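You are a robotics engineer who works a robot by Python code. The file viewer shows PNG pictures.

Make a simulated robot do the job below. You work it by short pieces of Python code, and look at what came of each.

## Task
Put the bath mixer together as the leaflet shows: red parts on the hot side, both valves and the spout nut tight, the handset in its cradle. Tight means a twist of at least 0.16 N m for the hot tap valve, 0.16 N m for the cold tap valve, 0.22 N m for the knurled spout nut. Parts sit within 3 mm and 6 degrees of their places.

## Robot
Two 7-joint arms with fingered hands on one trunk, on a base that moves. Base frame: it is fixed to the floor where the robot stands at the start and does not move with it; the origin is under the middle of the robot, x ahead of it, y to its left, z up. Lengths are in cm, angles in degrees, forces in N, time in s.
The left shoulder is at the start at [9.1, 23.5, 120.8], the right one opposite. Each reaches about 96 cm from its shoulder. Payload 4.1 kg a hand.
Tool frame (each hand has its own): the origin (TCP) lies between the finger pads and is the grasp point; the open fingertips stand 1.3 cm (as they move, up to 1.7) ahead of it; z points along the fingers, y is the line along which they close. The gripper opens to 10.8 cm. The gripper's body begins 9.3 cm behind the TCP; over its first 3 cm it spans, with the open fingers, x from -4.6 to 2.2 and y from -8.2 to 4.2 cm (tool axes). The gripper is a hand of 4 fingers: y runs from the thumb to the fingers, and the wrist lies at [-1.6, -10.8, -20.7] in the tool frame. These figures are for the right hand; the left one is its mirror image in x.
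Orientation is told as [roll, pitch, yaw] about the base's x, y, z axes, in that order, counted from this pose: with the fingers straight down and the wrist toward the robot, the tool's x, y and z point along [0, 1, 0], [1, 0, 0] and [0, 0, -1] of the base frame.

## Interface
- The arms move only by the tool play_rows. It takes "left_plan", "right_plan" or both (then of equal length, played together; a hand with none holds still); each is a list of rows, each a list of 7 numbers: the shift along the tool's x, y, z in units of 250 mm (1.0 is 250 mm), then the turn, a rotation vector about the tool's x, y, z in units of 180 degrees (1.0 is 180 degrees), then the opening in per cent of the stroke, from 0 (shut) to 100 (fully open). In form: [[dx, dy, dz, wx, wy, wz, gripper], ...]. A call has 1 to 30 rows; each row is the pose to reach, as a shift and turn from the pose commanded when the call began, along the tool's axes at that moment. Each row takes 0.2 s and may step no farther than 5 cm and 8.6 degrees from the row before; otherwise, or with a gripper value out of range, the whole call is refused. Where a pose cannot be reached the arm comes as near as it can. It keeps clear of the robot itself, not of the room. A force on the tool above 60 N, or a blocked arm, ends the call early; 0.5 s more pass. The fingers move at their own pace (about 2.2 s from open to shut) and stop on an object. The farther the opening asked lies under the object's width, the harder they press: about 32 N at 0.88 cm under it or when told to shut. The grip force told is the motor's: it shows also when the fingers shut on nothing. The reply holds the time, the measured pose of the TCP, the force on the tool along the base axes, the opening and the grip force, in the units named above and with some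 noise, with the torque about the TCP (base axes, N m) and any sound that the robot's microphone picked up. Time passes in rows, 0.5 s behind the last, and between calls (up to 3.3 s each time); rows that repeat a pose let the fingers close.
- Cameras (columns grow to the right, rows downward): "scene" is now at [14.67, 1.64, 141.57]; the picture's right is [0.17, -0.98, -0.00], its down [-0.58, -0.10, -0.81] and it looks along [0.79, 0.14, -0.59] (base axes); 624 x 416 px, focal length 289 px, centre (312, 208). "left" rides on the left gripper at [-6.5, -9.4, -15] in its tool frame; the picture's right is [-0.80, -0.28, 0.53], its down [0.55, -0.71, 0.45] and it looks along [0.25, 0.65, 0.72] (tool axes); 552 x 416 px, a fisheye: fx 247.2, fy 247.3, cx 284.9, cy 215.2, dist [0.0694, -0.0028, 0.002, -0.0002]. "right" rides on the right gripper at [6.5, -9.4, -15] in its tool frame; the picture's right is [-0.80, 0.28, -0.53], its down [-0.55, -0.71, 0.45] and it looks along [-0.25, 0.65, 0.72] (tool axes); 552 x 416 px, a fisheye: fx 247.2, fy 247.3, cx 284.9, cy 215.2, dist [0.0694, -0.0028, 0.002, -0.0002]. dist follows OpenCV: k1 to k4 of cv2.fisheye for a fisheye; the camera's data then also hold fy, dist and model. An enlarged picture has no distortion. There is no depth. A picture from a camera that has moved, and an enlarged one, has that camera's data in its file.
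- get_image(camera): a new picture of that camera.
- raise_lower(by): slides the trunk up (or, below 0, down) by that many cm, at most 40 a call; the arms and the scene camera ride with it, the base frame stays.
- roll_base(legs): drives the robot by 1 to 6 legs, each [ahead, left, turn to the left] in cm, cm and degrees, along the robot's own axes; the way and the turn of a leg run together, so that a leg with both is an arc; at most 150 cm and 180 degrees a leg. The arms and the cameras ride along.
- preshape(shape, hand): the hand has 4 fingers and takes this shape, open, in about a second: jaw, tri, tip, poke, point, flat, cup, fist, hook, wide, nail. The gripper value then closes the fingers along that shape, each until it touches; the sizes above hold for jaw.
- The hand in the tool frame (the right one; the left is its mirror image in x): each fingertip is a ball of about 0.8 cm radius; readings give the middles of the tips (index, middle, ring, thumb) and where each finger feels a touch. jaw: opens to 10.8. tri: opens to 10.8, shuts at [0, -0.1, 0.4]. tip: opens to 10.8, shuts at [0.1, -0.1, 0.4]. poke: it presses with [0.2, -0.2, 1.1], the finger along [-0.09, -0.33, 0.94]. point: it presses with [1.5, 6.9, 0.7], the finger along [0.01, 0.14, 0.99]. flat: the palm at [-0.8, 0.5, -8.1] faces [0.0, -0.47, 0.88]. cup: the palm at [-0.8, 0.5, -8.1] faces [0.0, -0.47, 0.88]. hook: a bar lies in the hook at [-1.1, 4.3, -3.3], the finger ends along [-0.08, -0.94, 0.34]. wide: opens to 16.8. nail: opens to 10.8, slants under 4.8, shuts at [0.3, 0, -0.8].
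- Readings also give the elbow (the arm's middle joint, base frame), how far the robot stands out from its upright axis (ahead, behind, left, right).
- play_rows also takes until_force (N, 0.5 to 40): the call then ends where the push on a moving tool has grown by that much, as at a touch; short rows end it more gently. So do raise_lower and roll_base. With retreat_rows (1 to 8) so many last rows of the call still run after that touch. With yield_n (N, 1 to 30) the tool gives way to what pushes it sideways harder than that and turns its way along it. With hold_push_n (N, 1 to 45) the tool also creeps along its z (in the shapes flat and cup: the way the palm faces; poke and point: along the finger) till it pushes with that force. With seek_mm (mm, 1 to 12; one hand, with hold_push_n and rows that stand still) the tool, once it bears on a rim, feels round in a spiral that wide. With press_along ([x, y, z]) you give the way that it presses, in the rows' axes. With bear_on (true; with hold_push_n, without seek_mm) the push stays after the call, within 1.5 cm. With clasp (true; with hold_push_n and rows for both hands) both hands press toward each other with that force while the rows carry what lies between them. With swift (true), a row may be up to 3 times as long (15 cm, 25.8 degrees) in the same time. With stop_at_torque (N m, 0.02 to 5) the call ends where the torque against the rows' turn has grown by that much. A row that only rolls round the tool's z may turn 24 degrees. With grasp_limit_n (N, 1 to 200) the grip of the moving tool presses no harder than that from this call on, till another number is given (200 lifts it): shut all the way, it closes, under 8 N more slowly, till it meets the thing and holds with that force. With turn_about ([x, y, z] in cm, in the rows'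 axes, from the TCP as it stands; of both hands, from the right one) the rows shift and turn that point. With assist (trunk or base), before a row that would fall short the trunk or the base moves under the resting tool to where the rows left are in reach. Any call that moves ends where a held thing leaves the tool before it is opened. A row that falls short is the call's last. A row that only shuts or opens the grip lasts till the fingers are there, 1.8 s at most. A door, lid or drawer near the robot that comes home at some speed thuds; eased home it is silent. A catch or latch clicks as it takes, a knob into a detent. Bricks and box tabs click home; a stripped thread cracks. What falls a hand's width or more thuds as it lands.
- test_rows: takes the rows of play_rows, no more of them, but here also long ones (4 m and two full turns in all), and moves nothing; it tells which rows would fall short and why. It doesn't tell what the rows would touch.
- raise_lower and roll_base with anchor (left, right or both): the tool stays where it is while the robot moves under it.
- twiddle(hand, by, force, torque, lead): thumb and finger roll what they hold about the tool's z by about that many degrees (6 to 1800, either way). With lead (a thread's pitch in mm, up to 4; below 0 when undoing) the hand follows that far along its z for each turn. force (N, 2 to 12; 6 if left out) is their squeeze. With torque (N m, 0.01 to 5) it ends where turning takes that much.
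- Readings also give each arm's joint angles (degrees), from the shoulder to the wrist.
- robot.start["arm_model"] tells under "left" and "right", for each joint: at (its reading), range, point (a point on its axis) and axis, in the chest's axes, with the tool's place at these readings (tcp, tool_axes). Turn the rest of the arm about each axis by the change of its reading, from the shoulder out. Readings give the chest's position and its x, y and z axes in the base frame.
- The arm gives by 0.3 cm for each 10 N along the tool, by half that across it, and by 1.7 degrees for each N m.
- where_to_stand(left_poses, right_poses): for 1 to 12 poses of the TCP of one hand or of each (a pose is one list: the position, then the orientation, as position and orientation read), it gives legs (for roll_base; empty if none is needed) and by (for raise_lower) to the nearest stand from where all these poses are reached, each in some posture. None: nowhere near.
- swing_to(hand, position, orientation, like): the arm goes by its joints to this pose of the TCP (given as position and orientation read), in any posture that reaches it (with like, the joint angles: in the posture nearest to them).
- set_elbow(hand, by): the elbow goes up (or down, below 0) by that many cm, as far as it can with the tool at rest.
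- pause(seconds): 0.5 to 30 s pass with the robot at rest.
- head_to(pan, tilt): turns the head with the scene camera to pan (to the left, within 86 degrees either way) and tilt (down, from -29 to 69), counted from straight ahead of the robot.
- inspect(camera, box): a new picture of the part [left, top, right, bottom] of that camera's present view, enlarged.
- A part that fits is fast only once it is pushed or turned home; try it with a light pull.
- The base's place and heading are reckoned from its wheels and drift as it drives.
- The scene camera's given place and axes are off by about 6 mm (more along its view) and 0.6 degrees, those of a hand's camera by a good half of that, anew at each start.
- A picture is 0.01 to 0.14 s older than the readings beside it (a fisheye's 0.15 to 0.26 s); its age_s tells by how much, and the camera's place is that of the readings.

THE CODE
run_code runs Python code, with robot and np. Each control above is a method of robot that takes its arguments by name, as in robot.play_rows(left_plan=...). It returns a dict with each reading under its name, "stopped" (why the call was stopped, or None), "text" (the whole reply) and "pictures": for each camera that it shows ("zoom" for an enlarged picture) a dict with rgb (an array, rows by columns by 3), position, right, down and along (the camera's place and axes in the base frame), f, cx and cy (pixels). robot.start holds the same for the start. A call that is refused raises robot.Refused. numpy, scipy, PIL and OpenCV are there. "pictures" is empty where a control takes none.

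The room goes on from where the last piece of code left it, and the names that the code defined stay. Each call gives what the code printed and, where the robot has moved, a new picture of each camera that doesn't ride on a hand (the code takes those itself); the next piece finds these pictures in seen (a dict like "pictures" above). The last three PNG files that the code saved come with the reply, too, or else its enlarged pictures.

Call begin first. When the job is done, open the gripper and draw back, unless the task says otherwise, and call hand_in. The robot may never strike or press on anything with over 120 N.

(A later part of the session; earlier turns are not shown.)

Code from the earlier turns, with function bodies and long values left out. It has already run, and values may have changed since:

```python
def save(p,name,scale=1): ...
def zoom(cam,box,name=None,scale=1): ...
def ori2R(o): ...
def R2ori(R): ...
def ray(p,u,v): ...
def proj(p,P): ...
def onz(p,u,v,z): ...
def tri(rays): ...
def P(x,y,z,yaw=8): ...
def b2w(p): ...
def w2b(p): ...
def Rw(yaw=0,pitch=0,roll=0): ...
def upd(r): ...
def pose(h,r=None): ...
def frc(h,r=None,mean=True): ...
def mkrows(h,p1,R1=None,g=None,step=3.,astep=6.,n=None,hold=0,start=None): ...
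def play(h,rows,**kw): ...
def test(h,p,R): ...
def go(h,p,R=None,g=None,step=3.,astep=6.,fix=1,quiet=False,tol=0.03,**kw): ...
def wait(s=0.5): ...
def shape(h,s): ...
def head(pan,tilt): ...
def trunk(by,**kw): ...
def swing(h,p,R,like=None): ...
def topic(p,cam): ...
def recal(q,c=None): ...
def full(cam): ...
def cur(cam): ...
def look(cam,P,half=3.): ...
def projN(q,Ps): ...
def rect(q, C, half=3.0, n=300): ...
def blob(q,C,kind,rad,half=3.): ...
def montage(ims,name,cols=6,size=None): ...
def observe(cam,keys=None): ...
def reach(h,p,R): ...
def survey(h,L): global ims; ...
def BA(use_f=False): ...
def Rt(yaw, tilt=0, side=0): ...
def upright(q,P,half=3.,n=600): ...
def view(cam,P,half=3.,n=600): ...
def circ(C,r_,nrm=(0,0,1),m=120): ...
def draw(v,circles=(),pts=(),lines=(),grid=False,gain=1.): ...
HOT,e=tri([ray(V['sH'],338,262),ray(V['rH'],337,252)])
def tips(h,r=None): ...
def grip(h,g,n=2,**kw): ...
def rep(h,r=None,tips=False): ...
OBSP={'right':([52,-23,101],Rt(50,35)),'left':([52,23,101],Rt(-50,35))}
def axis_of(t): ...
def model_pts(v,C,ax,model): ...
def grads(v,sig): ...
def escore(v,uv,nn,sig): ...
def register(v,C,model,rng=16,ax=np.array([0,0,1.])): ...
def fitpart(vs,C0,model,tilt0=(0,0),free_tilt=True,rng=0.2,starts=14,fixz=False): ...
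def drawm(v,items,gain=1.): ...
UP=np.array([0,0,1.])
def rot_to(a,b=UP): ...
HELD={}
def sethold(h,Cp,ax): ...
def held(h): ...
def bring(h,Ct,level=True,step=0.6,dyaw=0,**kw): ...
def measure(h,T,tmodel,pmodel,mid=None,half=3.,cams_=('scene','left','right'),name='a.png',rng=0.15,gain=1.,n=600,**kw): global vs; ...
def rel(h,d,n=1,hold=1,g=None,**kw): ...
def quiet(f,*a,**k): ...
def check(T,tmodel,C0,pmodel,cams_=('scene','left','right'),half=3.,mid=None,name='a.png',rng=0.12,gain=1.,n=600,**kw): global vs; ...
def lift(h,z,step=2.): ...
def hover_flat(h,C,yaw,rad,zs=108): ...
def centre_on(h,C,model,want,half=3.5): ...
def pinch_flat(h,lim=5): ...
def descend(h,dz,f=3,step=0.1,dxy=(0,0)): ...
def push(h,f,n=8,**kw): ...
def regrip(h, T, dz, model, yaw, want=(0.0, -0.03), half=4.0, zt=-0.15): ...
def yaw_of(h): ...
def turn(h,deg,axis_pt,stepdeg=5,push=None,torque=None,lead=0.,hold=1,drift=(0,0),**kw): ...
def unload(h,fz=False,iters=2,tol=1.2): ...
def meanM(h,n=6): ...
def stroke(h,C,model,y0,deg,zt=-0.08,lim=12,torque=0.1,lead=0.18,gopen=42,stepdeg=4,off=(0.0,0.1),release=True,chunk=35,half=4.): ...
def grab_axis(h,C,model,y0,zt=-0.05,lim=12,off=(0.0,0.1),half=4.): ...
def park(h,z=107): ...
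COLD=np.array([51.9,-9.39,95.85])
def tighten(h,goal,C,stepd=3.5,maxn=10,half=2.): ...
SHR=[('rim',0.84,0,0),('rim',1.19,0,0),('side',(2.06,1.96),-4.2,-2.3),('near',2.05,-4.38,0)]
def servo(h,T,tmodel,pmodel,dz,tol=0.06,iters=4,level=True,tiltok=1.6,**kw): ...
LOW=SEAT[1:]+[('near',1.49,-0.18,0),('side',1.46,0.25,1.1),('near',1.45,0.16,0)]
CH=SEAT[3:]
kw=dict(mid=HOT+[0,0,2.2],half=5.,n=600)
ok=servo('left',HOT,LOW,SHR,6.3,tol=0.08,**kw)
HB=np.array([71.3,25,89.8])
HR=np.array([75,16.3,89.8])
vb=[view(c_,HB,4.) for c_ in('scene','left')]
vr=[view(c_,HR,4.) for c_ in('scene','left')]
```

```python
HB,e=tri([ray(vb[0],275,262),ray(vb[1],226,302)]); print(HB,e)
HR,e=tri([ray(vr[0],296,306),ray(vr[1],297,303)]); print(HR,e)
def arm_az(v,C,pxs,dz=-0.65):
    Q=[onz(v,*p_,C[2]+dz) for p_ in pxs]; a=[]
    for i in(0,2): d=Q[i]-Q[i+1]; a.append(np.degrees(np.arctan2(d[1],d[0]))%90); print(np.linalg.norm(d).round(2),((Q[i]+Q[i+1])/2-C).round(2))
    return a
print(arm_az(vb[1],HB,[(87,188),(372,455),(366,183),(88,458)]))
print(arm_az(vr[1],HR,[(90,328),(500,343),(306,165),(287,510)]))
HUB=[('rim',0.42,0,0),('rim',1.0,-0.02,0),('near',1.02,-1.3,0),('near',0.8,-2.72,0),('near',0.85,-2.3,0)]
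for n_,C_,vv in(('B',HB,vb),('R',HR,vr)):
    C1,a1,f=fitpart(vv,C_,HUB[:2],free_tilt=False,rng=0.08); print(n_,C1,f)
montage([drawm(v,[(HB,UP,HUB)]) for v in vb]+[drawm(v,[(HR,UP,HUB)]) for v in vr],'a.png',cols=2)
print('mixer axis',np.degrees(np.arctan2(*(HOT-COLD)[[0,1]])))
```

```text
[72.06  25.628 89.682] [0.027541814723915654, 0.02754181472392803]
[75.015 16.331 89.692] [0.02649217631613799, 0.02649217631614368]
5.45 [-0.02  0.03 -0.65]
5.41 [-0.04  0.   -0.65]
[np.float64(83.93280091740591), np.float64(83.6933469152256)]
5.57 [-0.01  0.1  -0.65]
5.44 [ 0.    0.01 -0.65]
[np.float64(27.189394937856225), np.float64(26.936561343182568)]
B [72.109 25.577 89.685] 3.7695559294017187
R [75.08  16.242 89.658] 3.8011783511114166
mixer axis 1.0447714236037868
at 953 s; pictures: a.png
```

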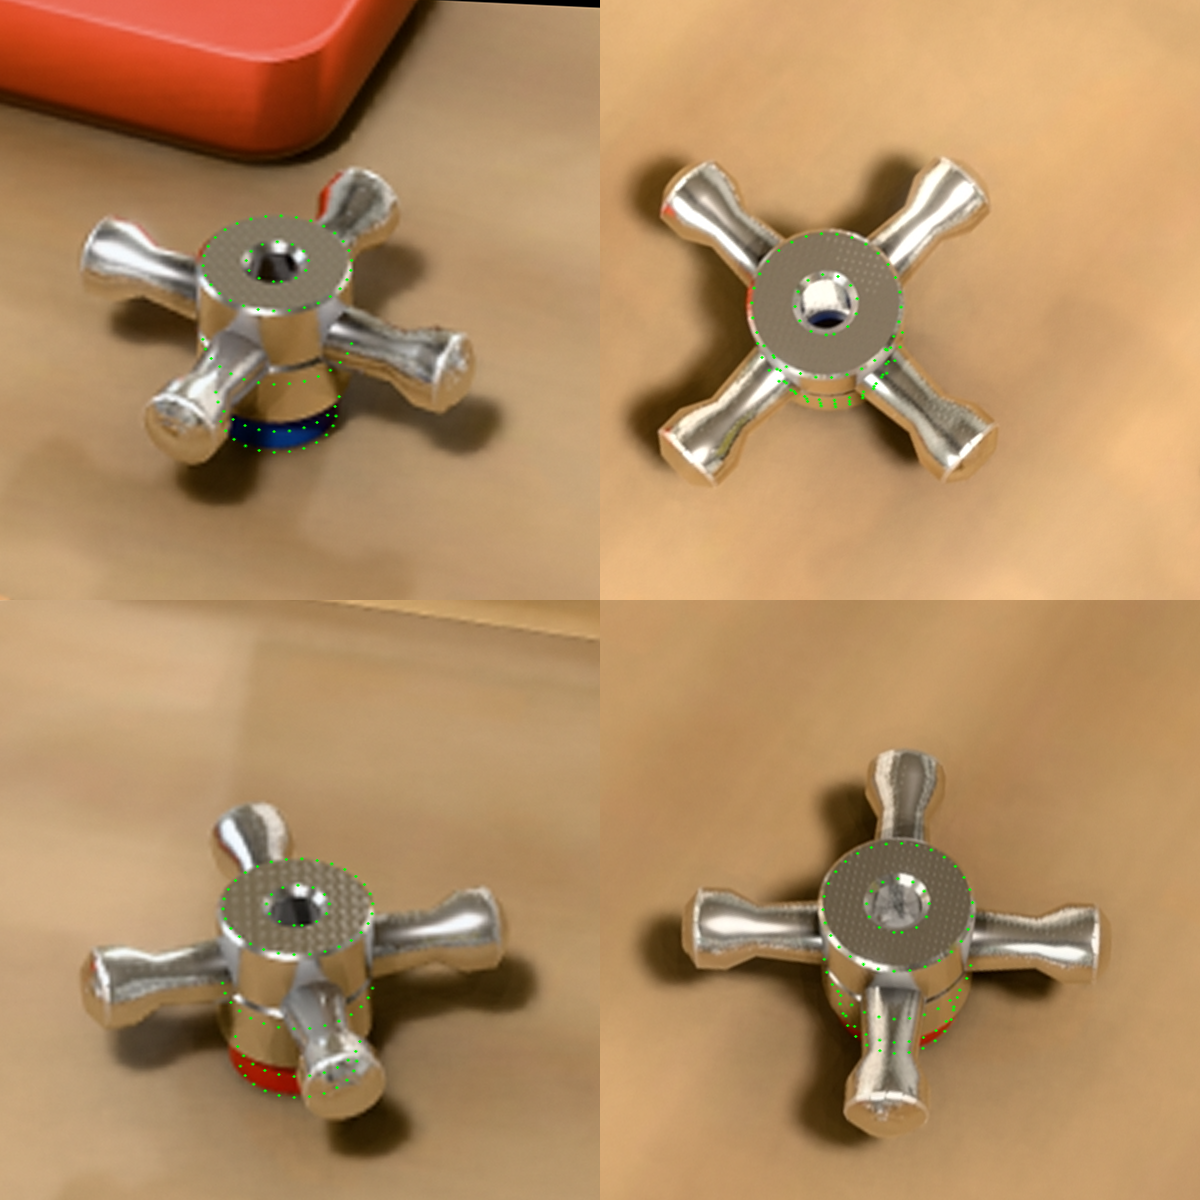

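```python
HUB=[('rim',0.42,0,0),('rim',1.0,-0.02,0),('near',1.02,-1.05,0),('near',0.8,-2.56,0),('side',0.8,-2.5,-2.15)]
HB=np.array([72.09,25.6,89.68]); HR=np.array([75.05,16.28,89.68])
def approach(h,C,model,y0,zt,off=(0.0,0.0),half=4.,zs=None,tol=0.07):
    R=Rw(y0); c=np.array([C[0],C[1],C[2]+zt])-R@np.array([off[0],off[1],0]); p,_=pose(h)
    r=go(h,[c[0],c[1],max(p[2],c[2]+4) if zs is None else zs],R,fix=0,quiet=True)
    r=go(h,c+[0,0,2.6],R,step=1.5,fix=1,tol=0.1,quiet=True,until_force=5); wait(.5)
    if r.get('stopped'): raise RuntimeError('touched on the way')
    d,im=centre_on(h,np.array(C),model,off,half=half)
    r=rel(h,[d[0],d[1],0]); p,_=pose(h)
    r=rel(h,[0,0,c[2]-p[2]],n=5,until_force=2.5); wait(.5)
    if r.get('stopped'): rep(h,r); raise RuntimeError('touched on the way down')
    for i in range(3):
        d,im=centre_on(h,np.array(C),model,off,half=half)
        if np.linalg.norm(d)<tol: break
        rel(h,d*0.8); wait(.5)
    rep(h); return im
grip('left',36)
im=approach('left',HB,HUB[:2],-51.2,-0.25,off=(0.02,-0.03),half=3.5)
montage([im,draw(view('scene',HB,3.5))],'a.png')
```

```text
in tool [ 0.18 -0.27  2.33] score 5.25 world [72.13 25.87 89.68]
in tool [-0.1   0.06 -0.21] score 5.46 world [72.05 25.67 89.68]
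in tool [ 0.15 -0.1  -0.05] score 5.39 world [72.07 25.8  89.68]
in tool [ 0.2   0.01 -0.23] score 5.48 world [72.11 25.7  89.68]
left t 967.5 p [72.17 25.8  89.51] o [  0.   -0.1 -51. ] F [ 0.1 -0.  -0.3] M [ 0.01  0.01 -0.01] w 3.8 gf 0.1 stop None
at 968 s; pictures: scene, a.png
```

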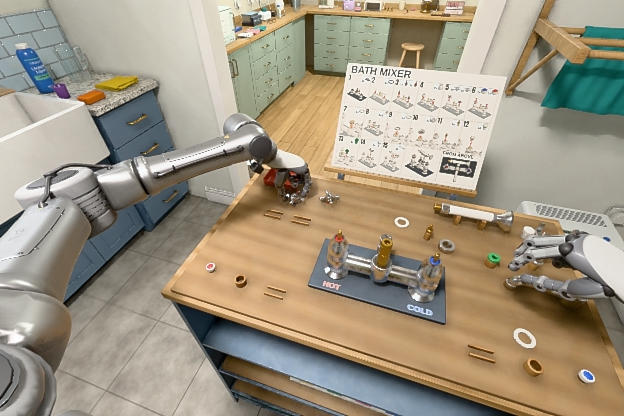

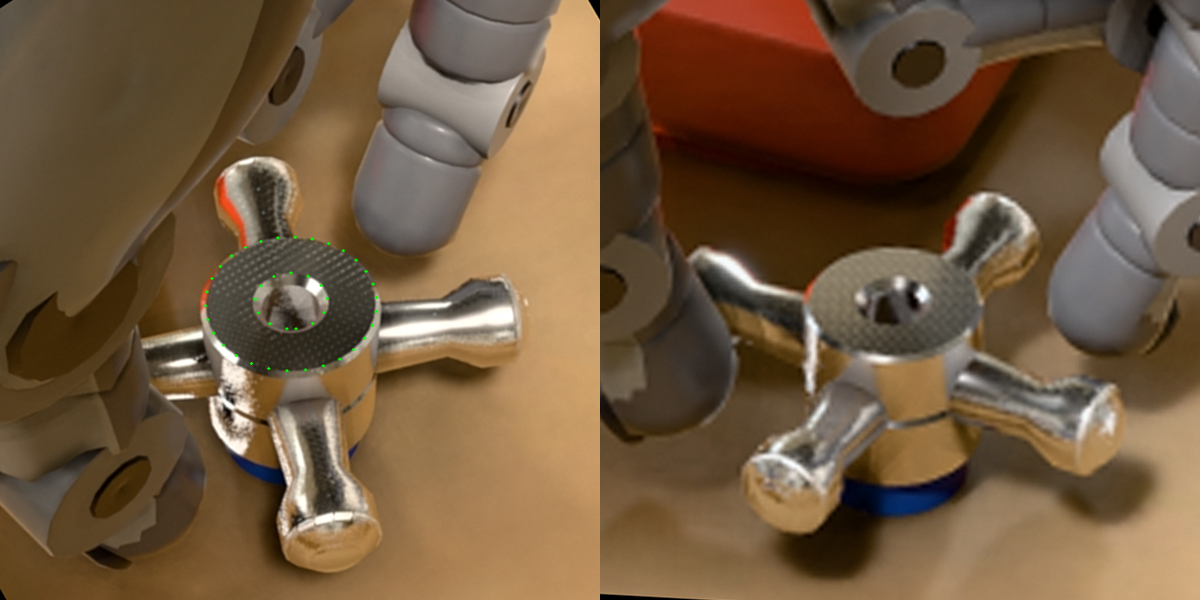

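```python
grip('left',0,n=12,grasp_limit_n=6); rep('left',tips=True)
grip('left',0,n=6,grasp_limit_n=12); sethold('left',HB,UP)
rel('left',[0,0,3],n=6,until_force=6); wait(.5); rep('left',tips=True)
Cp,ax=held('left'); vs=[view(c_,Cp-[0,0,0.7],3.5) for c_ in('scene','left')]
C1,a1,f=fitpart(vs,Cp,HUB,rng=0.15); print(C1-Cp,np.degrees(a1[:2]),f); sethold('left',C1,a1); print(HELD['left'])
montage([drawm(v,[(C1,a1,HUB)]) for v in vs],'b.png')
print(reach('left',[COLD[0],COLD[1],102],Rw(-46)))
```

```text
left t 971.7 p [72.22 25.81 89.49] o [ -0.2   0.  -51. ] F [-0.3  0.   1. ] M [0.03 0.01 0.  ] w 1.42 gf 2.9 stop None
    | left_touch: [[0.07, 1.05, 0.56], -, -, [0.05, -1.18, 0.39]]
    tips [[-0.18, 1.57, 0.54], [0.87, -0.4, -5.68], [2.64, -0.66, -6.59], [0.0, -1.66, 0.33]] q [52.7, 55.9, -50.3, 91.3, 81.9, -55.6, -12.2]
left t 975.8 p [72.23 25.88 92.43] o [  0.   0. -51.] F [ 0.1  0.1 -1. ] M [0.   0.01 0.01] w 1.5 gf 12.4 stop None
    | left_touch: [[-0.03, 0.98, 0.46], -, -, [-0.01, -1.11, 0.34]]
    tips [[-0.13, 1.52, 0.41], [0.86, -0.32, -6.38], [2.7, -0.56, -7.01], [0.05, -1.66, 0.25]] q [54.4, 57.2, -49.1, 92.7, 83.2, -57.8, -11.1]
[-0.093  0.068 -0.03 ] [0.426 0.568] 3.4507196640034565
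(array([-0.249, -0.002, -0.18 ]), array([ 0.012, -0.003, -1.   ]))
True
at 976 s; pictures: scene, b.png
```

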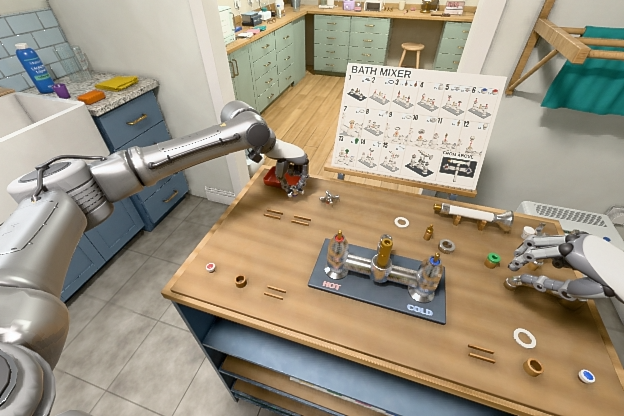

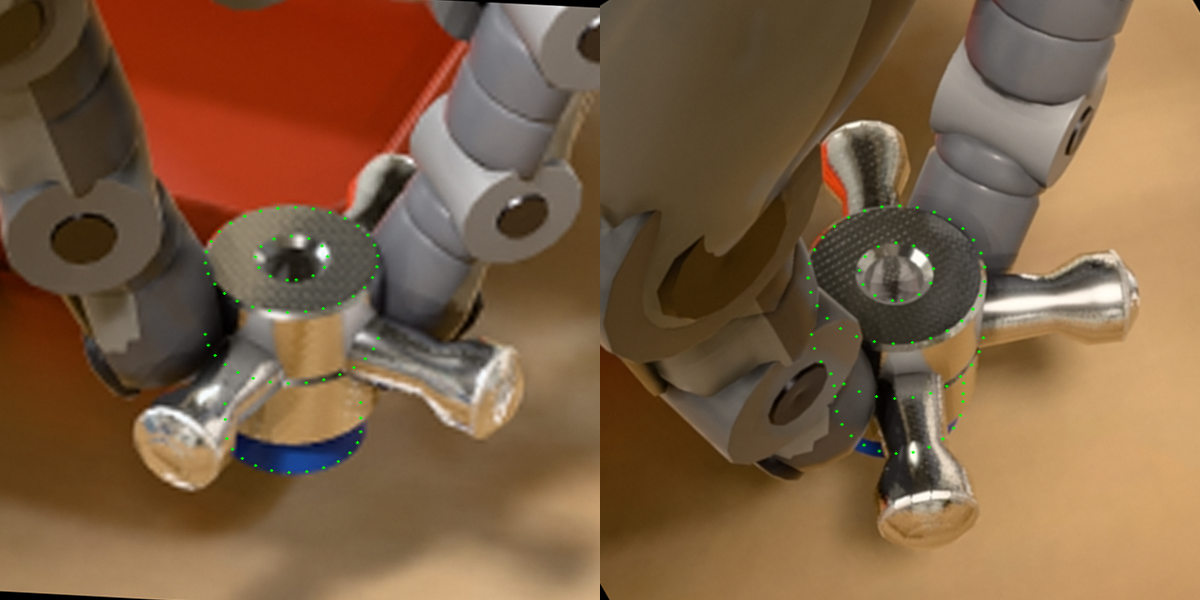

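```python
if reach('right',[52,-29,101],Rt(48,35)): go('right',[52,-29,101],Rt(48,35),fix=0)
lift('left',106.5); go('left',[COLD[0],COLD[1],106.5],Rw(-46),step=2.5,fix=0,quiet=True)
STEM=[('side',0.41,3.25,4.7),('far',0.36,4.86,0),('near',1.19,3.08,0),('rim',0.84,3.08,0),('far',1.19,3.08,0),('side',(2.06,1.96),-1.1,0.8),('near',2.05,-1.3,0)]
bring('left',COLD+[0,0,4.88+2.58+0.8]); head(-8,46); wait(.5)
kw=dict(mid=COLD+[0,0,4.8],half=4.5,n=720)
_=measure('left',COLD,STEM,HUB,rng=0.2,**kw); rep('left',tips=True)
```

```text
right t 977.6 p [ 52.11 -28.82 100.68] o [  0.3 -34.9  48.2] F [-1.2  0.9  0.1] M [-0.04  0.03  0.01] w 1.01 gf 0.0 stop None
    | left_touch: [[0.02, 1.05, 0.38], -, -, [0.06, -1.18, 0.33]]
left t 986.0 p [ 52.2   -9.06 104.12] o [  0.9   0.4 -46. ] F [-0.6 -0.5  0.2] M [ 0.02 -0.01 -0.01] w 1.48 gf 11.5 stop None
    | left_touch: [[0.01, 0.99, 0.42], -, -, [0.03, -1.05, 0.29]]
reg [(array([-2.6,  6.2]), np.float64(4.44)), (array([-10.1,   7.6]), np.float64(4.02)), (array([-9.1, -6.3]), np.float64(3.78))]
pred [0.162 0.103 8.436] meas [0.316 0.044 8.481] tilt deg [ 0.2 -3. ] score 3.88
left t 987.8 p [ 52.24  -9.11 104.11] o [  0.9   0.4 -46. ] F [-0.2 -0.2 -0.6] M [ 0.04 -0.01 -0.01] w 1.4 gf 11.8 stop None
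    | left_touch: [[-0.08, 1.06, 0.43], -, -, [0.01, -0.92, 0.21]]
    tips [[-0.16, 1.51, 0.39], [0.86, -0.32, -6.38], [2.7, -0.56, -7.01], [0.05, -1.66, 0.25]] q [74.1, 31.7, -62.4, 126.3, 53.3, -83.2, 58.9]
at 988 s; pictures: scene, a.png
```

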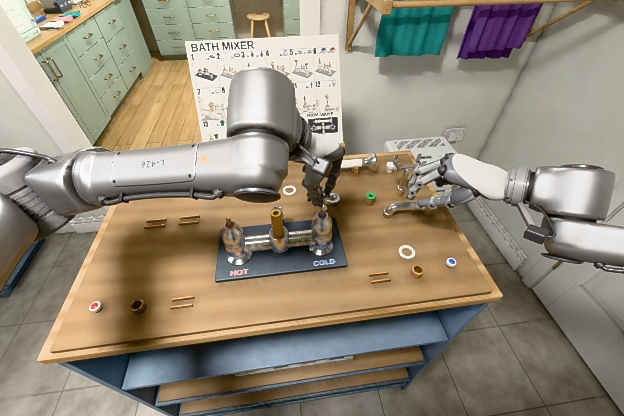

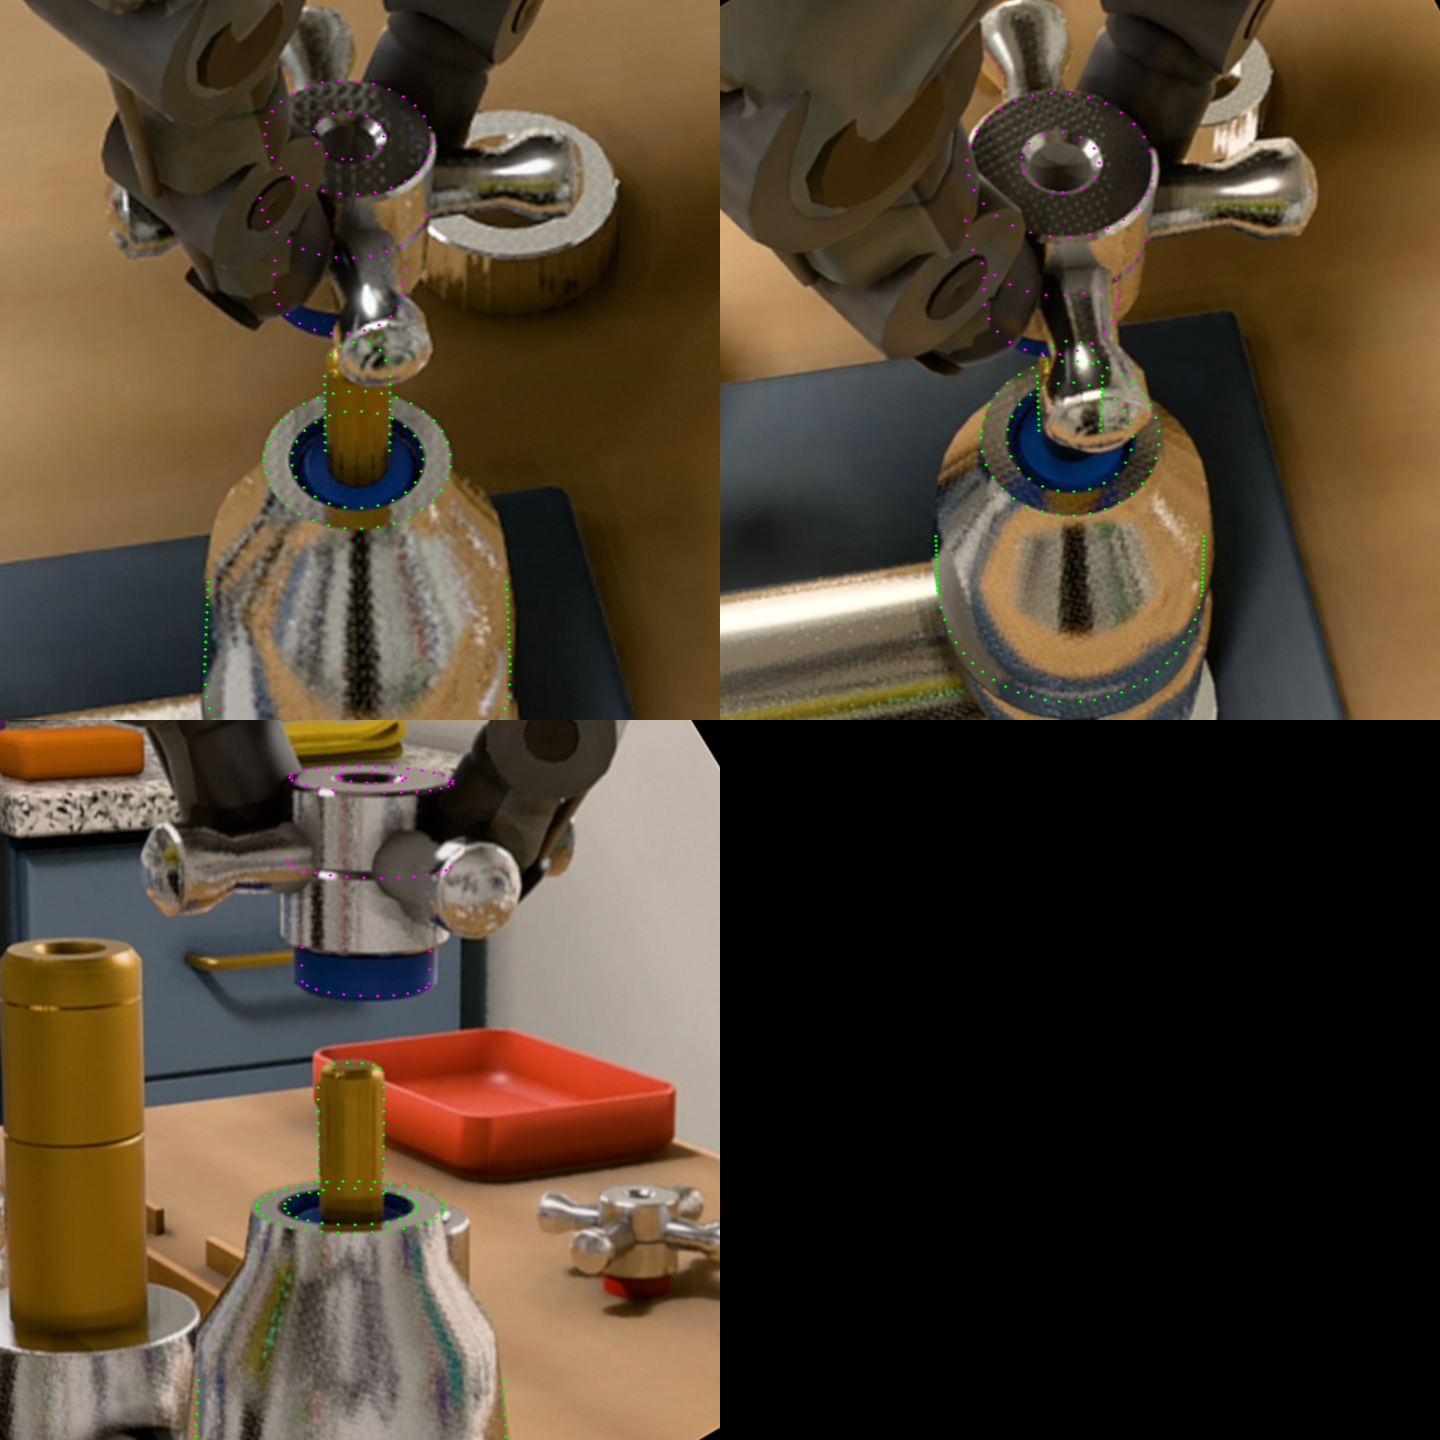

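```python
HUB=[('rim',0.42,0,0),('rim',1.0,-0.02,0),('near',1.02,-1.05,0),('near',1.02,-2.0,0),('side',1.04,-1.9,-1.3),('near',0.86,-2.6,0),('side',0.88,-2.5,-2.1)]
C1,a1,f=fitpart(vs,held('left')[0],HUB,rng=0.1,tilt0=held('left')[1][:2]); print(C1-COLD,np.degrees(a1[:2]),f); sethold('left',C1,a1)
for Q in([onz(vs[1],1312-720,186,C1[2]-0.85),onz(vs[1],1098-720,415,C1[2]-0.85)]):
    d=Q-C1; print(np.degrees(np.arctan2(d[1],d[0])).round(1),np.hypot(*d[:2]).round(2))
ok=servo('left',COLD,STEM,HUB,4.88+2.6+0.25,tol=0.05,tiltok=1.3,iters=5,**kw); print(ok)
```

```text
[0.31  0.043 8.486] [-0.378 -2.633] 3.977934760447732
-94.1 2.86
177.6 2.69
reg [(array([-3. ,  5.9]), np.float64(3.91)), (array([-6.9, 17.1]), np.float64(3.45)), (array([-10.2,  -7. ]), np.float64(3.75))]
pred [-0.252 -0.057  7.716] meas [-0.048  0.046  7.7  ] tilt deg [-0.9  0.1] score 3.78
reg [(array([-3.2,  6.1]), np.float64(3.92)), (array([-6.1, 15.8]), np.float64(3.51)), (array([-9.1, -6. ]), np.float64(3.69))]
pred [-0.038  0.044  7.7  ] meas [-0.064  0.049  7.72 ] tilt deg [-1.3  0.2] score 3.76
reg [(array([-2.7,  6.7]), np.float64(4.06)), (array([-8.5, 15.1]), np.float64(3.44)), (array([-8.9, -6.1]), np.float64(3.75))]
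pred [ 0.153 -0.078  7.797] meas [ 0.032 -0.059  7.768] tilt deg [-0.6 -0.1] score 3.77
reg [(array([-2.7,  6.8]), np.float64(3.93)), (array([-8.2, 14.7]), np.float64(3.31)), (array([-9.9, -6.6]), np.float64(3.77))]
pred [0.045 0.02  7.788] meas [ 0.034 -0.018  7.735] tilt deg [-0.2 -0. ] score 3.75
True
at 993 s; pictures: scene, a.png
```

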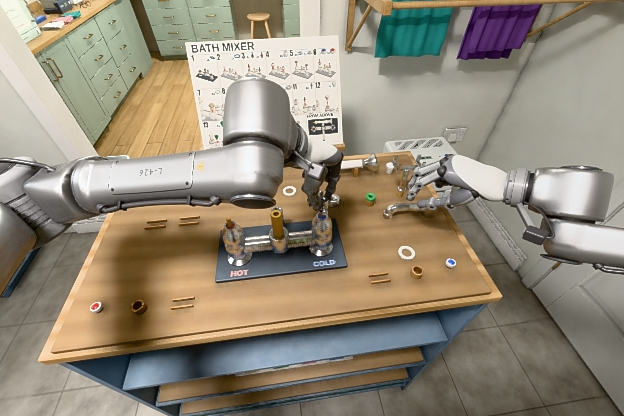

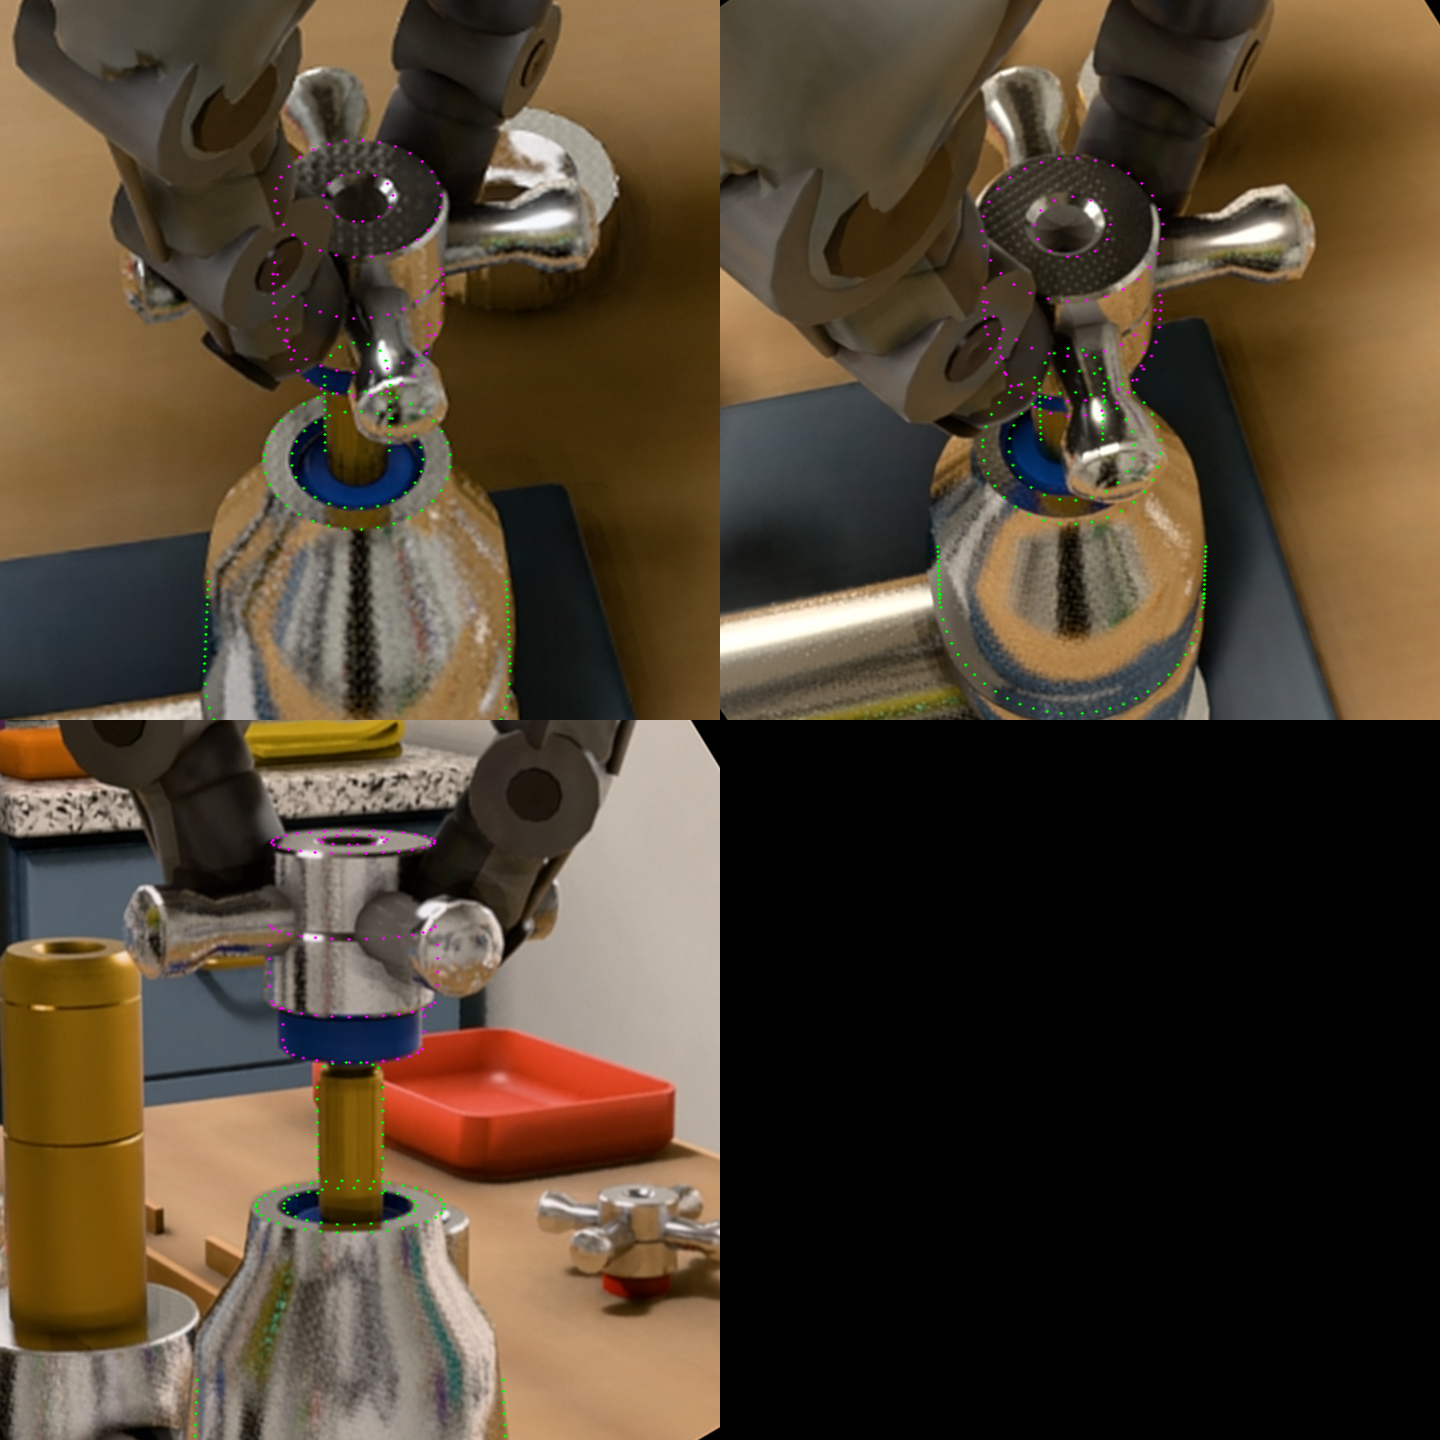

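```python
C1=held('left')[0]
print(arm_az(vs[0],C1,[(592,228),(128,285),(402,408),(322,88)],dz=-0.9))
descend('left',2.4,f=4,step=0.1,dxy=(-0.02,0.01))
_=measure('left',COLD,STEM[2:],HUB,starts=6,**kw)
```

```text
5.73 [-0.13 -0.02 -0.9 ]
5.6 [ 0.11 -0.06 -0.9 ]
[np.float64(88.42309948048944), np.float64(88.59121582165645)]
left t 997.6 p [ 52.03  -9.26 101.54] o [ -1.8  -0.2 -45.9] F [ 0.4 -0.1  2.1] M [ 0.02 -0.01 -0.02] w 1.41 gf 12.1 stop stopped in row 21 (left hand): the force on the tool changed by as much as was asked; the commanded pose now lies on the row's line, as far along as the tool got
    | left_touch: [[-0.08, 1.02, 0.47], -, -, [0.03, -1.03, 0.3]]
    | heard: snap
    | stopped in row 21 (left hand): the force on the tool changed by as much as was asked; the commanded pose now lies on the row's line, as far along as the tool got
left t 998.2 p [ 52.03  -9.26 101.53] o [ -1.8  -0.2 -45.9] F [0.1 0.3 2.2] M [ 0.    0.02 -0.03] w 1.41 gf 12.4 stop None
    | left_touch: [[-0.07, 0.95, 0.33], -, -, [-0.04, -1.15, 0.33]]
reg [(array([1.9, 9.9]), np.float64(3.0)), (array([-4.4, 11.5]), np.float64(3.33)), (array([-15.2,  -6.7]), np.float64(3.42))]
pred [ 0.147 -0.006  5.835] meas [0.144 0.038 5.955] tilt deg [ 0.8 -0.4] score 4.01
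at 998 s; pictures: scene, a.png
```

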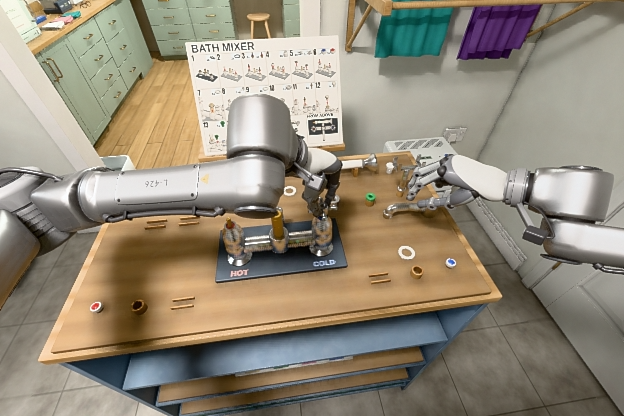

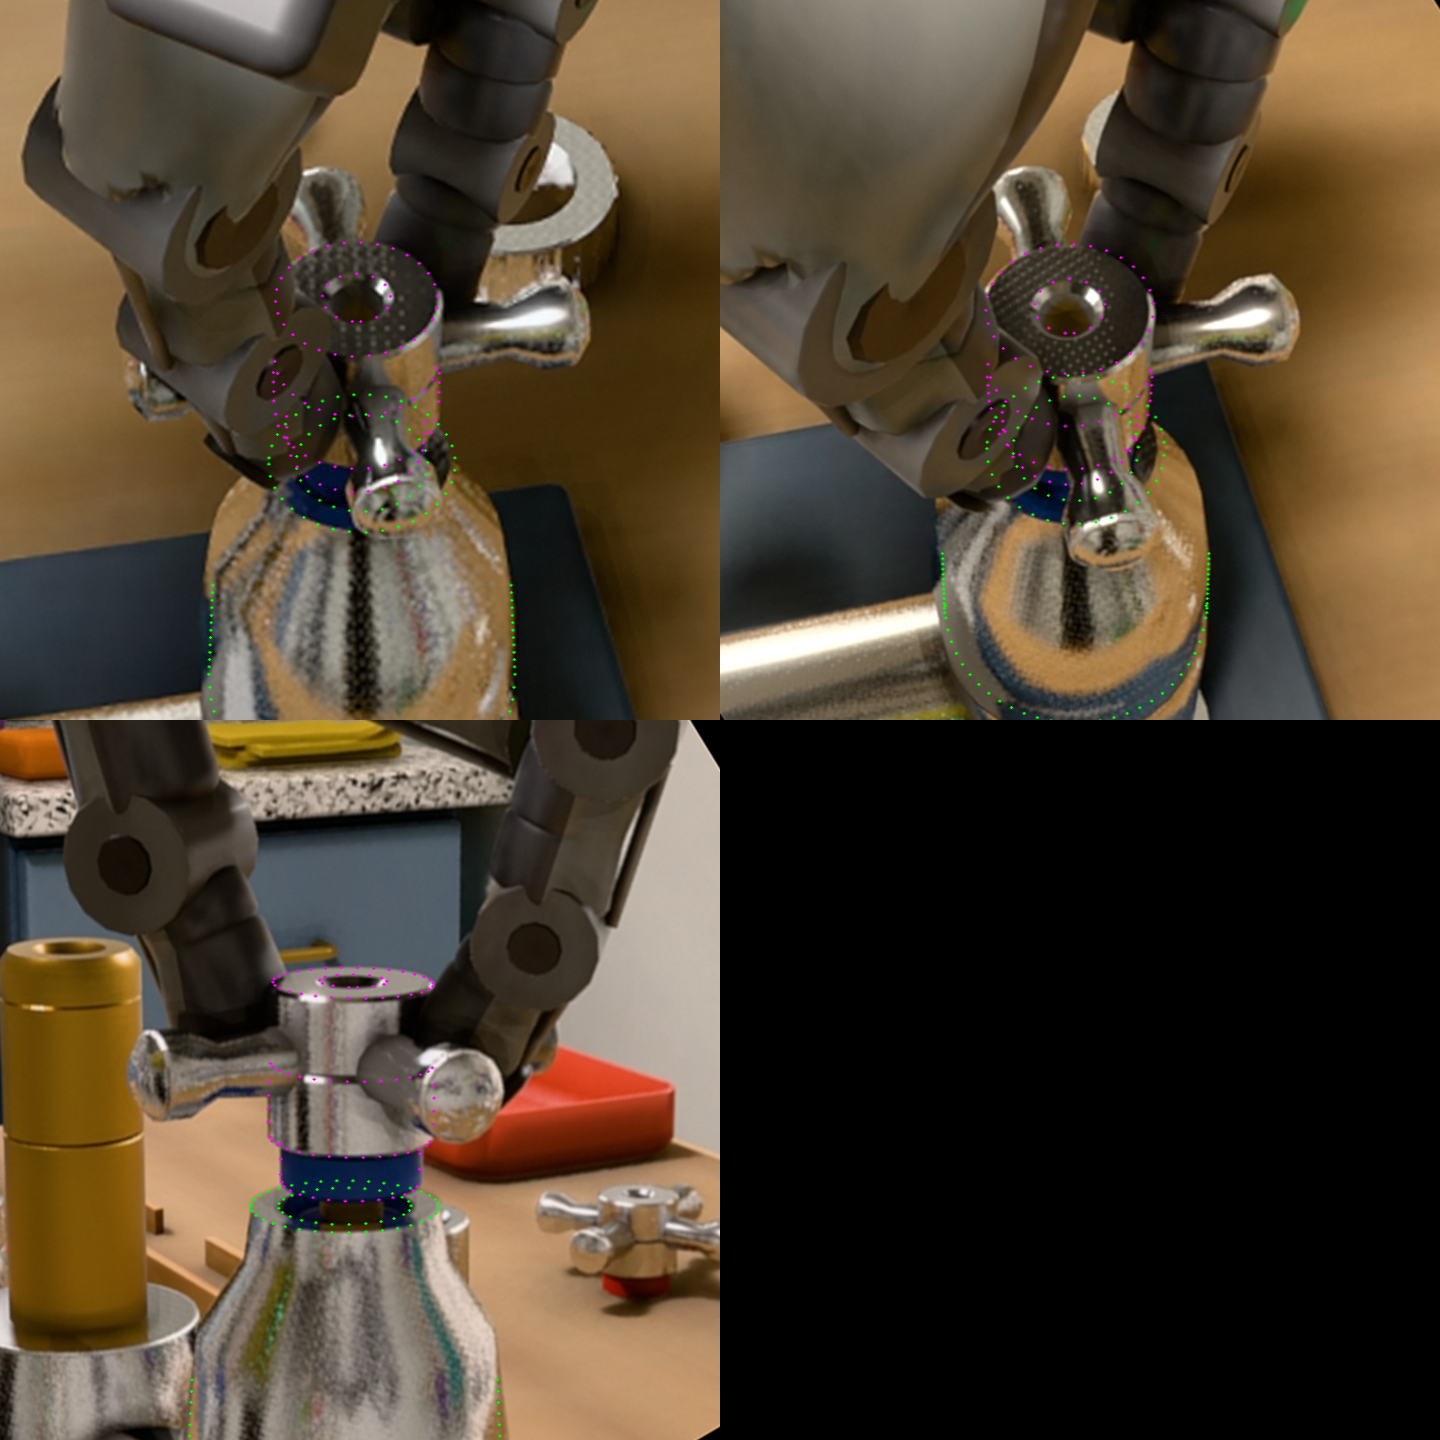

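```python
def zoff(h,T,tmodel,pmodel,dz,cam,half=4.5):
    v=view(cam,T+[0,0,dz-1.5],half,720); register(v,T,tmodel); C1,a1,f=fitpart([v],T+[0,0,dz],pmodel,free_tilt=False,rng=0.1,starts=4); return v,C1
v0=view('right',COLD+[0,0,4],2.5,500)
push('left',9,n=12); wait(.5); rep('left'); v1=view('right',COLD+[0,0,4],2.5,500)
r=rel('left',[0,0,0.7],n=10,until_force=11); wait(.5); rep('left',r); rep('left'); v2=view('right',COLD+[0,0,4],2.5,500)
montage([v['rgb'] for v in(v0,v1,v2)],'a.png',size=(420,420))
```

```text
left t 1000.8 p [ 51.93  -9.3  101.25] o [ -1.8  -0.3 -46. ] F [0.1 0.5 7. ] M [0.04 0.05 0.03] w 1.64 gf 11.7 stop None
    | left_touch: [[-0.03, 1.03, 0.38], -, -, [-0.04, -1.01, 0.31]]
left t 1001.3 p [ 51.93  -9.3  101.25] o [ -1.8  -0.3 -46. ] F [0.1 0.3 7.8] M [ 0.03  0.04 -0.02] w 1.64 gf 12.3 stop None
    | left_touch: [[0.05, 1.01, 0.38], -, -, [-0.1, -1.11, 0.31]]
left t 1003.7 p [ 51.93  -9.21 101.54] o [ -1.7  -0.2 -46. ] F [-0.9  1.2 -4.9] M [-0.05 -0.   -0.01] w 1.61 gf 12.4 stop None
    | left_touch: [[-0.01, 0.95, 0.49], -, -, [-0.09, -1.03, 0.28]]
left t 1004.2 p [ 51.94  -9.2  101.55] o [ -1.7  -0.3 -46. ] F [-0.5  1.1 -4.6] M [-0.01 -0.01 -0.04] w 1.61 gf 12.4 stop None
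    | left_touch: [[0.01, 0.99, 0.4], -, -, [-0.17, -1.03, 0.35]]
at 1004 s; pictures: scene, a.png
```

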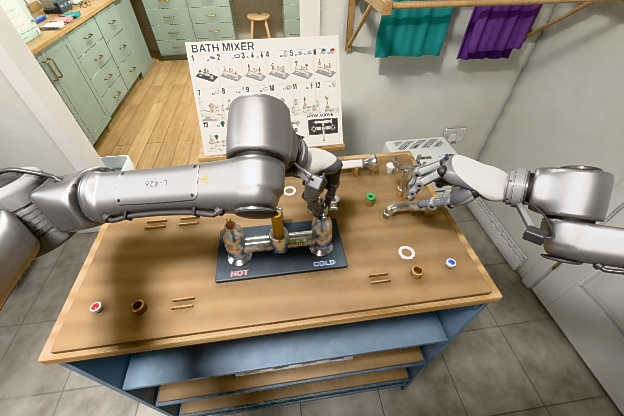

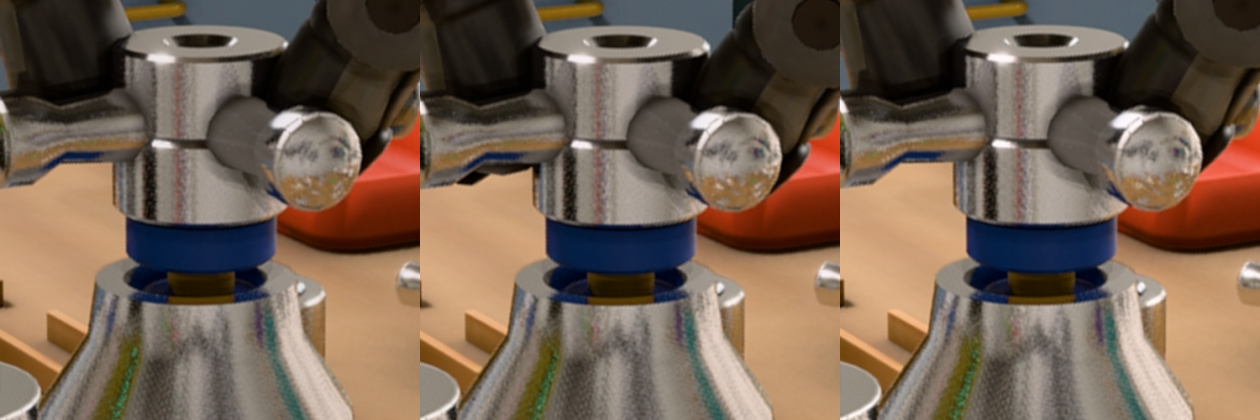

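```python
rel('left',[0,0,-0.2]); grip('left',36,n=3); wait(.5); lift('left',108)
head(12,44)
im=approach('left',HR,HUB[:2],-18,-0.35,off=(0.0,-0.03),half=3.5)
grip('left',0,n=12,grasp_limit_n=6); rep('left',tips=True)
grip('left',0,n=6,grasp_limit_n=12); sethold('left',HR,UP)
rel('left',[0,0,3],n=6,until_force=6); wait(.5); rep('left',tips=True)
Cp,ax=held('left'); vs=[view(c_,Cp-[0,0,0.7],3.5) for c_ in('scene','left')]
C1,a1,f=fitpart(vs,Cp,HUB,rng=0.15); print(C1-Cp,np.degrees(a1[:2]),f); sethold('left',C1,a1); print(HELD['left'])
montage([im]+[drawm(v,[(C1,a1,HUB)]) for v in vs],'b.png',size=(420,420))
```

```text
in tool [ 0.19 -0.14  2.17] score 5.9 world [75.05 16.54 89.68]
in tool [ 0.04  0.05 -0.35] score 5.9 world [75.18 16.52 89.68]
in tool [ 0.05  0.06 -0.35] score 5.97 world [75.19 16.53 89.68]
in tool [-0.15 -0.28 -0.37] score 5.86 world [74.91 16.52 89.68]
left t 1026.0 p [74.95 16.5  89.44] o [ -0.1  -0.4 -17.7] F [-0.2  0.1 -0.2] M [ 0.02 -0.    0.02] w 4.02 gf 0.1 stop None
left t 1029.6 p [74.95 16.5  89.44] o [ -0.1  -0.4 -17.8] F [0.  0.1 0. ] M [-0.01 -0.02  0.  ] w 1.8 gf 3.3 stop None
    | left_touch: [[0.17, 1.24, 0.39], -, -, [0.07, -0.96, 0.32]]
    tips [[-0.02, 1.65, 0.38], [0.89, -0.32, -5.79], [2.68, -0.65, -6.59], [0.01, -1.54, 0.3]] q [56.1, 45.7, -59.7, 95.0, 45.0, -60.5, 45.5]
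left t 1033.8 p [74.99 16.55 92.37] o [ -0.1  -0.4 -17.8] F [-0.4  0.1 -0.6] M [-0.04  0.03 -0.01] w 1.66 gf 12.3 stop None
    | left_touch: [[-0.09, 1.16, 0.42], -, -, [0.06, -0.93, 0.33]]
    tips [[-0.19, 1.58, 0.42], [0.87, -0.14, -6.32], [2.67, -0.43, -7.1], [-0.02, -1.51, 0.25]] q [58.1, 46.8, -58.5, 96.6, 47.5, -63.1, 45.2]
[ 0.473  0.113 -0.222] [ 0.965 -1.867] 3.0045962068674497
(array([ 0.068,  0.578, -0.014]), array([-0.028,  0.033, -0.999]))
at 1034 s; pictures: scene, b.png
```

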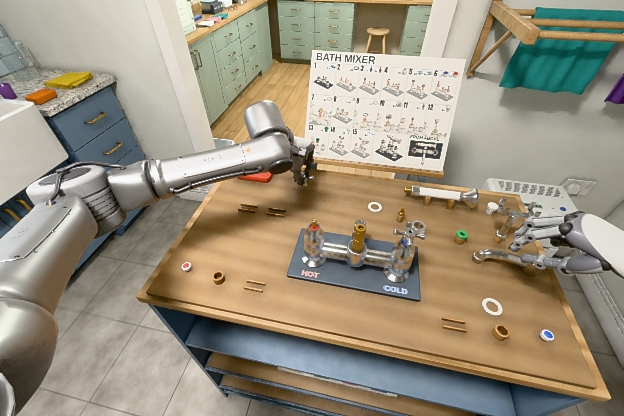

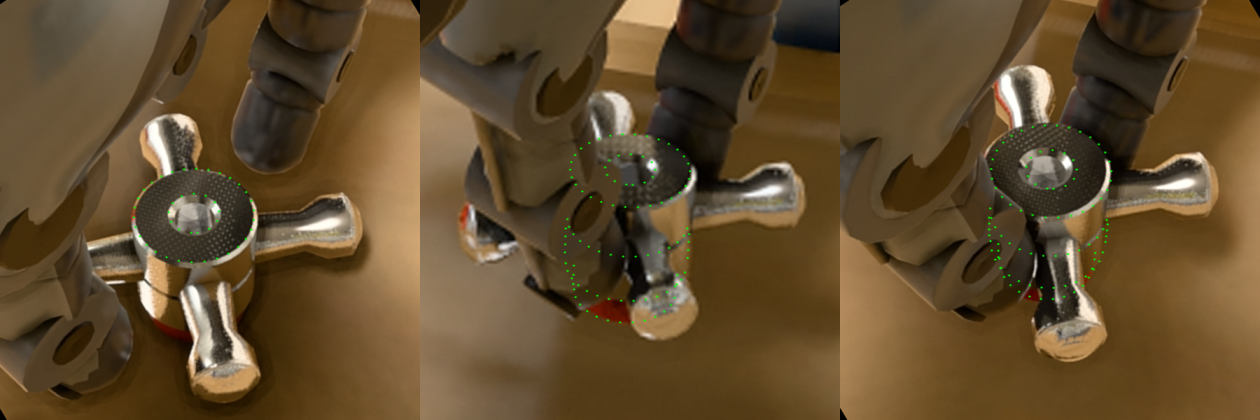

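```python
HELD['left']=(np.array([-0.12,0.15,-0.3]),np.array([0,0,-1.]))
go('right',*OBSP['right'],fix=0,quiet=True)
lift('left',106.5); go('left',[HOT[0],HOT[1],106.5],Rw(-46),step=2.5,astep=4,fix=0,quiet=True)
bring('left',HOT+[0,0,4.88+2.58+0.9]); head(10,46); wait(.5)
kw=dict(mid=HOT+[0,0,4.8],half=4.5,n=720)
_=measure('left',HOT,STEM,HUB,rng=0.25,**kw)
ok=servo('left',HOT,STEM,HUB,4.88+2.6+0.25,tol=0.05,tiltok=1.5,iters=5,**kw); print(ok)
```

```text
left t 1040.8 p [ 52.2    8.85 104.08] o [  0.2   0.  -46.1] F [-0.3  0.2 -1. ] M [-0.   -0.02 -0.01] w 1.57 gf 12.4 stop None
    | left_touch: [[-0.06, 1.21, 0.43], -, -, [-0.04, -0.92, 0.32]]
reg [(array([-4.5, 11.4]), np.float64(4.39)), (array([-11.4,   8.4]), np.float64(4.06)), (array([-16.3,  -6. ]), np.float64(4.36))]
pred [-0.017  0.002  8.564] meas [0.375 0.009 8.612] tilt deg [-0.  -1.2] score 4.19
reg [(array([-4.8, 12.3]), np.float64(3.97)), (array([-3.1,  8.8]), np.float64(3.51)), (array([-15.4,  -6.1]), np.float64(4.53))]
pred [-0.05   0.017  7.782] meas [-0.026  0.043  7.76 ] tilt deg [-0.4 -0.5] score 4.11
reg [(array([-4.6, 12.4]), np.float64(3.89)), (array([-5.1,  9.7]), np.float64(3.89)), (array([-16.2,  -5.9]), np.float64(4.46))]
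pred [0.166 0.042 7.66 ] meas [0.053 0.074 7.677] tilt deg [-0.  -0.3] score 4.1
reg [(array([-4.2, 11.6]), np.float64(3.83)), (array([-0.3, 21.8]), np.float64(3.58)), (array([-15.2,  -6.1]), np.float64(4.55))]
pred [-0.177  0.091  7.767] meas [-0.063  0.065  7.776] tilt deg [-0.2 -0.7] score 4.25
reg [(array([-5. , 12.3]), np.float64(3.94)), (array([-16.7, -10.2]), np.float64(3.38)), (array([-16.1,  -5.9]), np.float64(4.59))]
pred [-0.035 -0.011  7.836] meas [-0.054 -0.064  7.793] tilt deg [-0.6 -1.8] score 3.76
reg [(array([-3.7, 12.6]), np.float64(3.87)), (array([-11.4, -17.5]), np.float64(3.54)), (array([-17. ,  -6.2]), np.float64(4.32))]
pred [ 0.033 -0.097  7.546] meas [0.07  0.032 7.638] tilt deg [0.1 0.9] score 3.64
True
at 1048 s; pictures: scene, a.png
```

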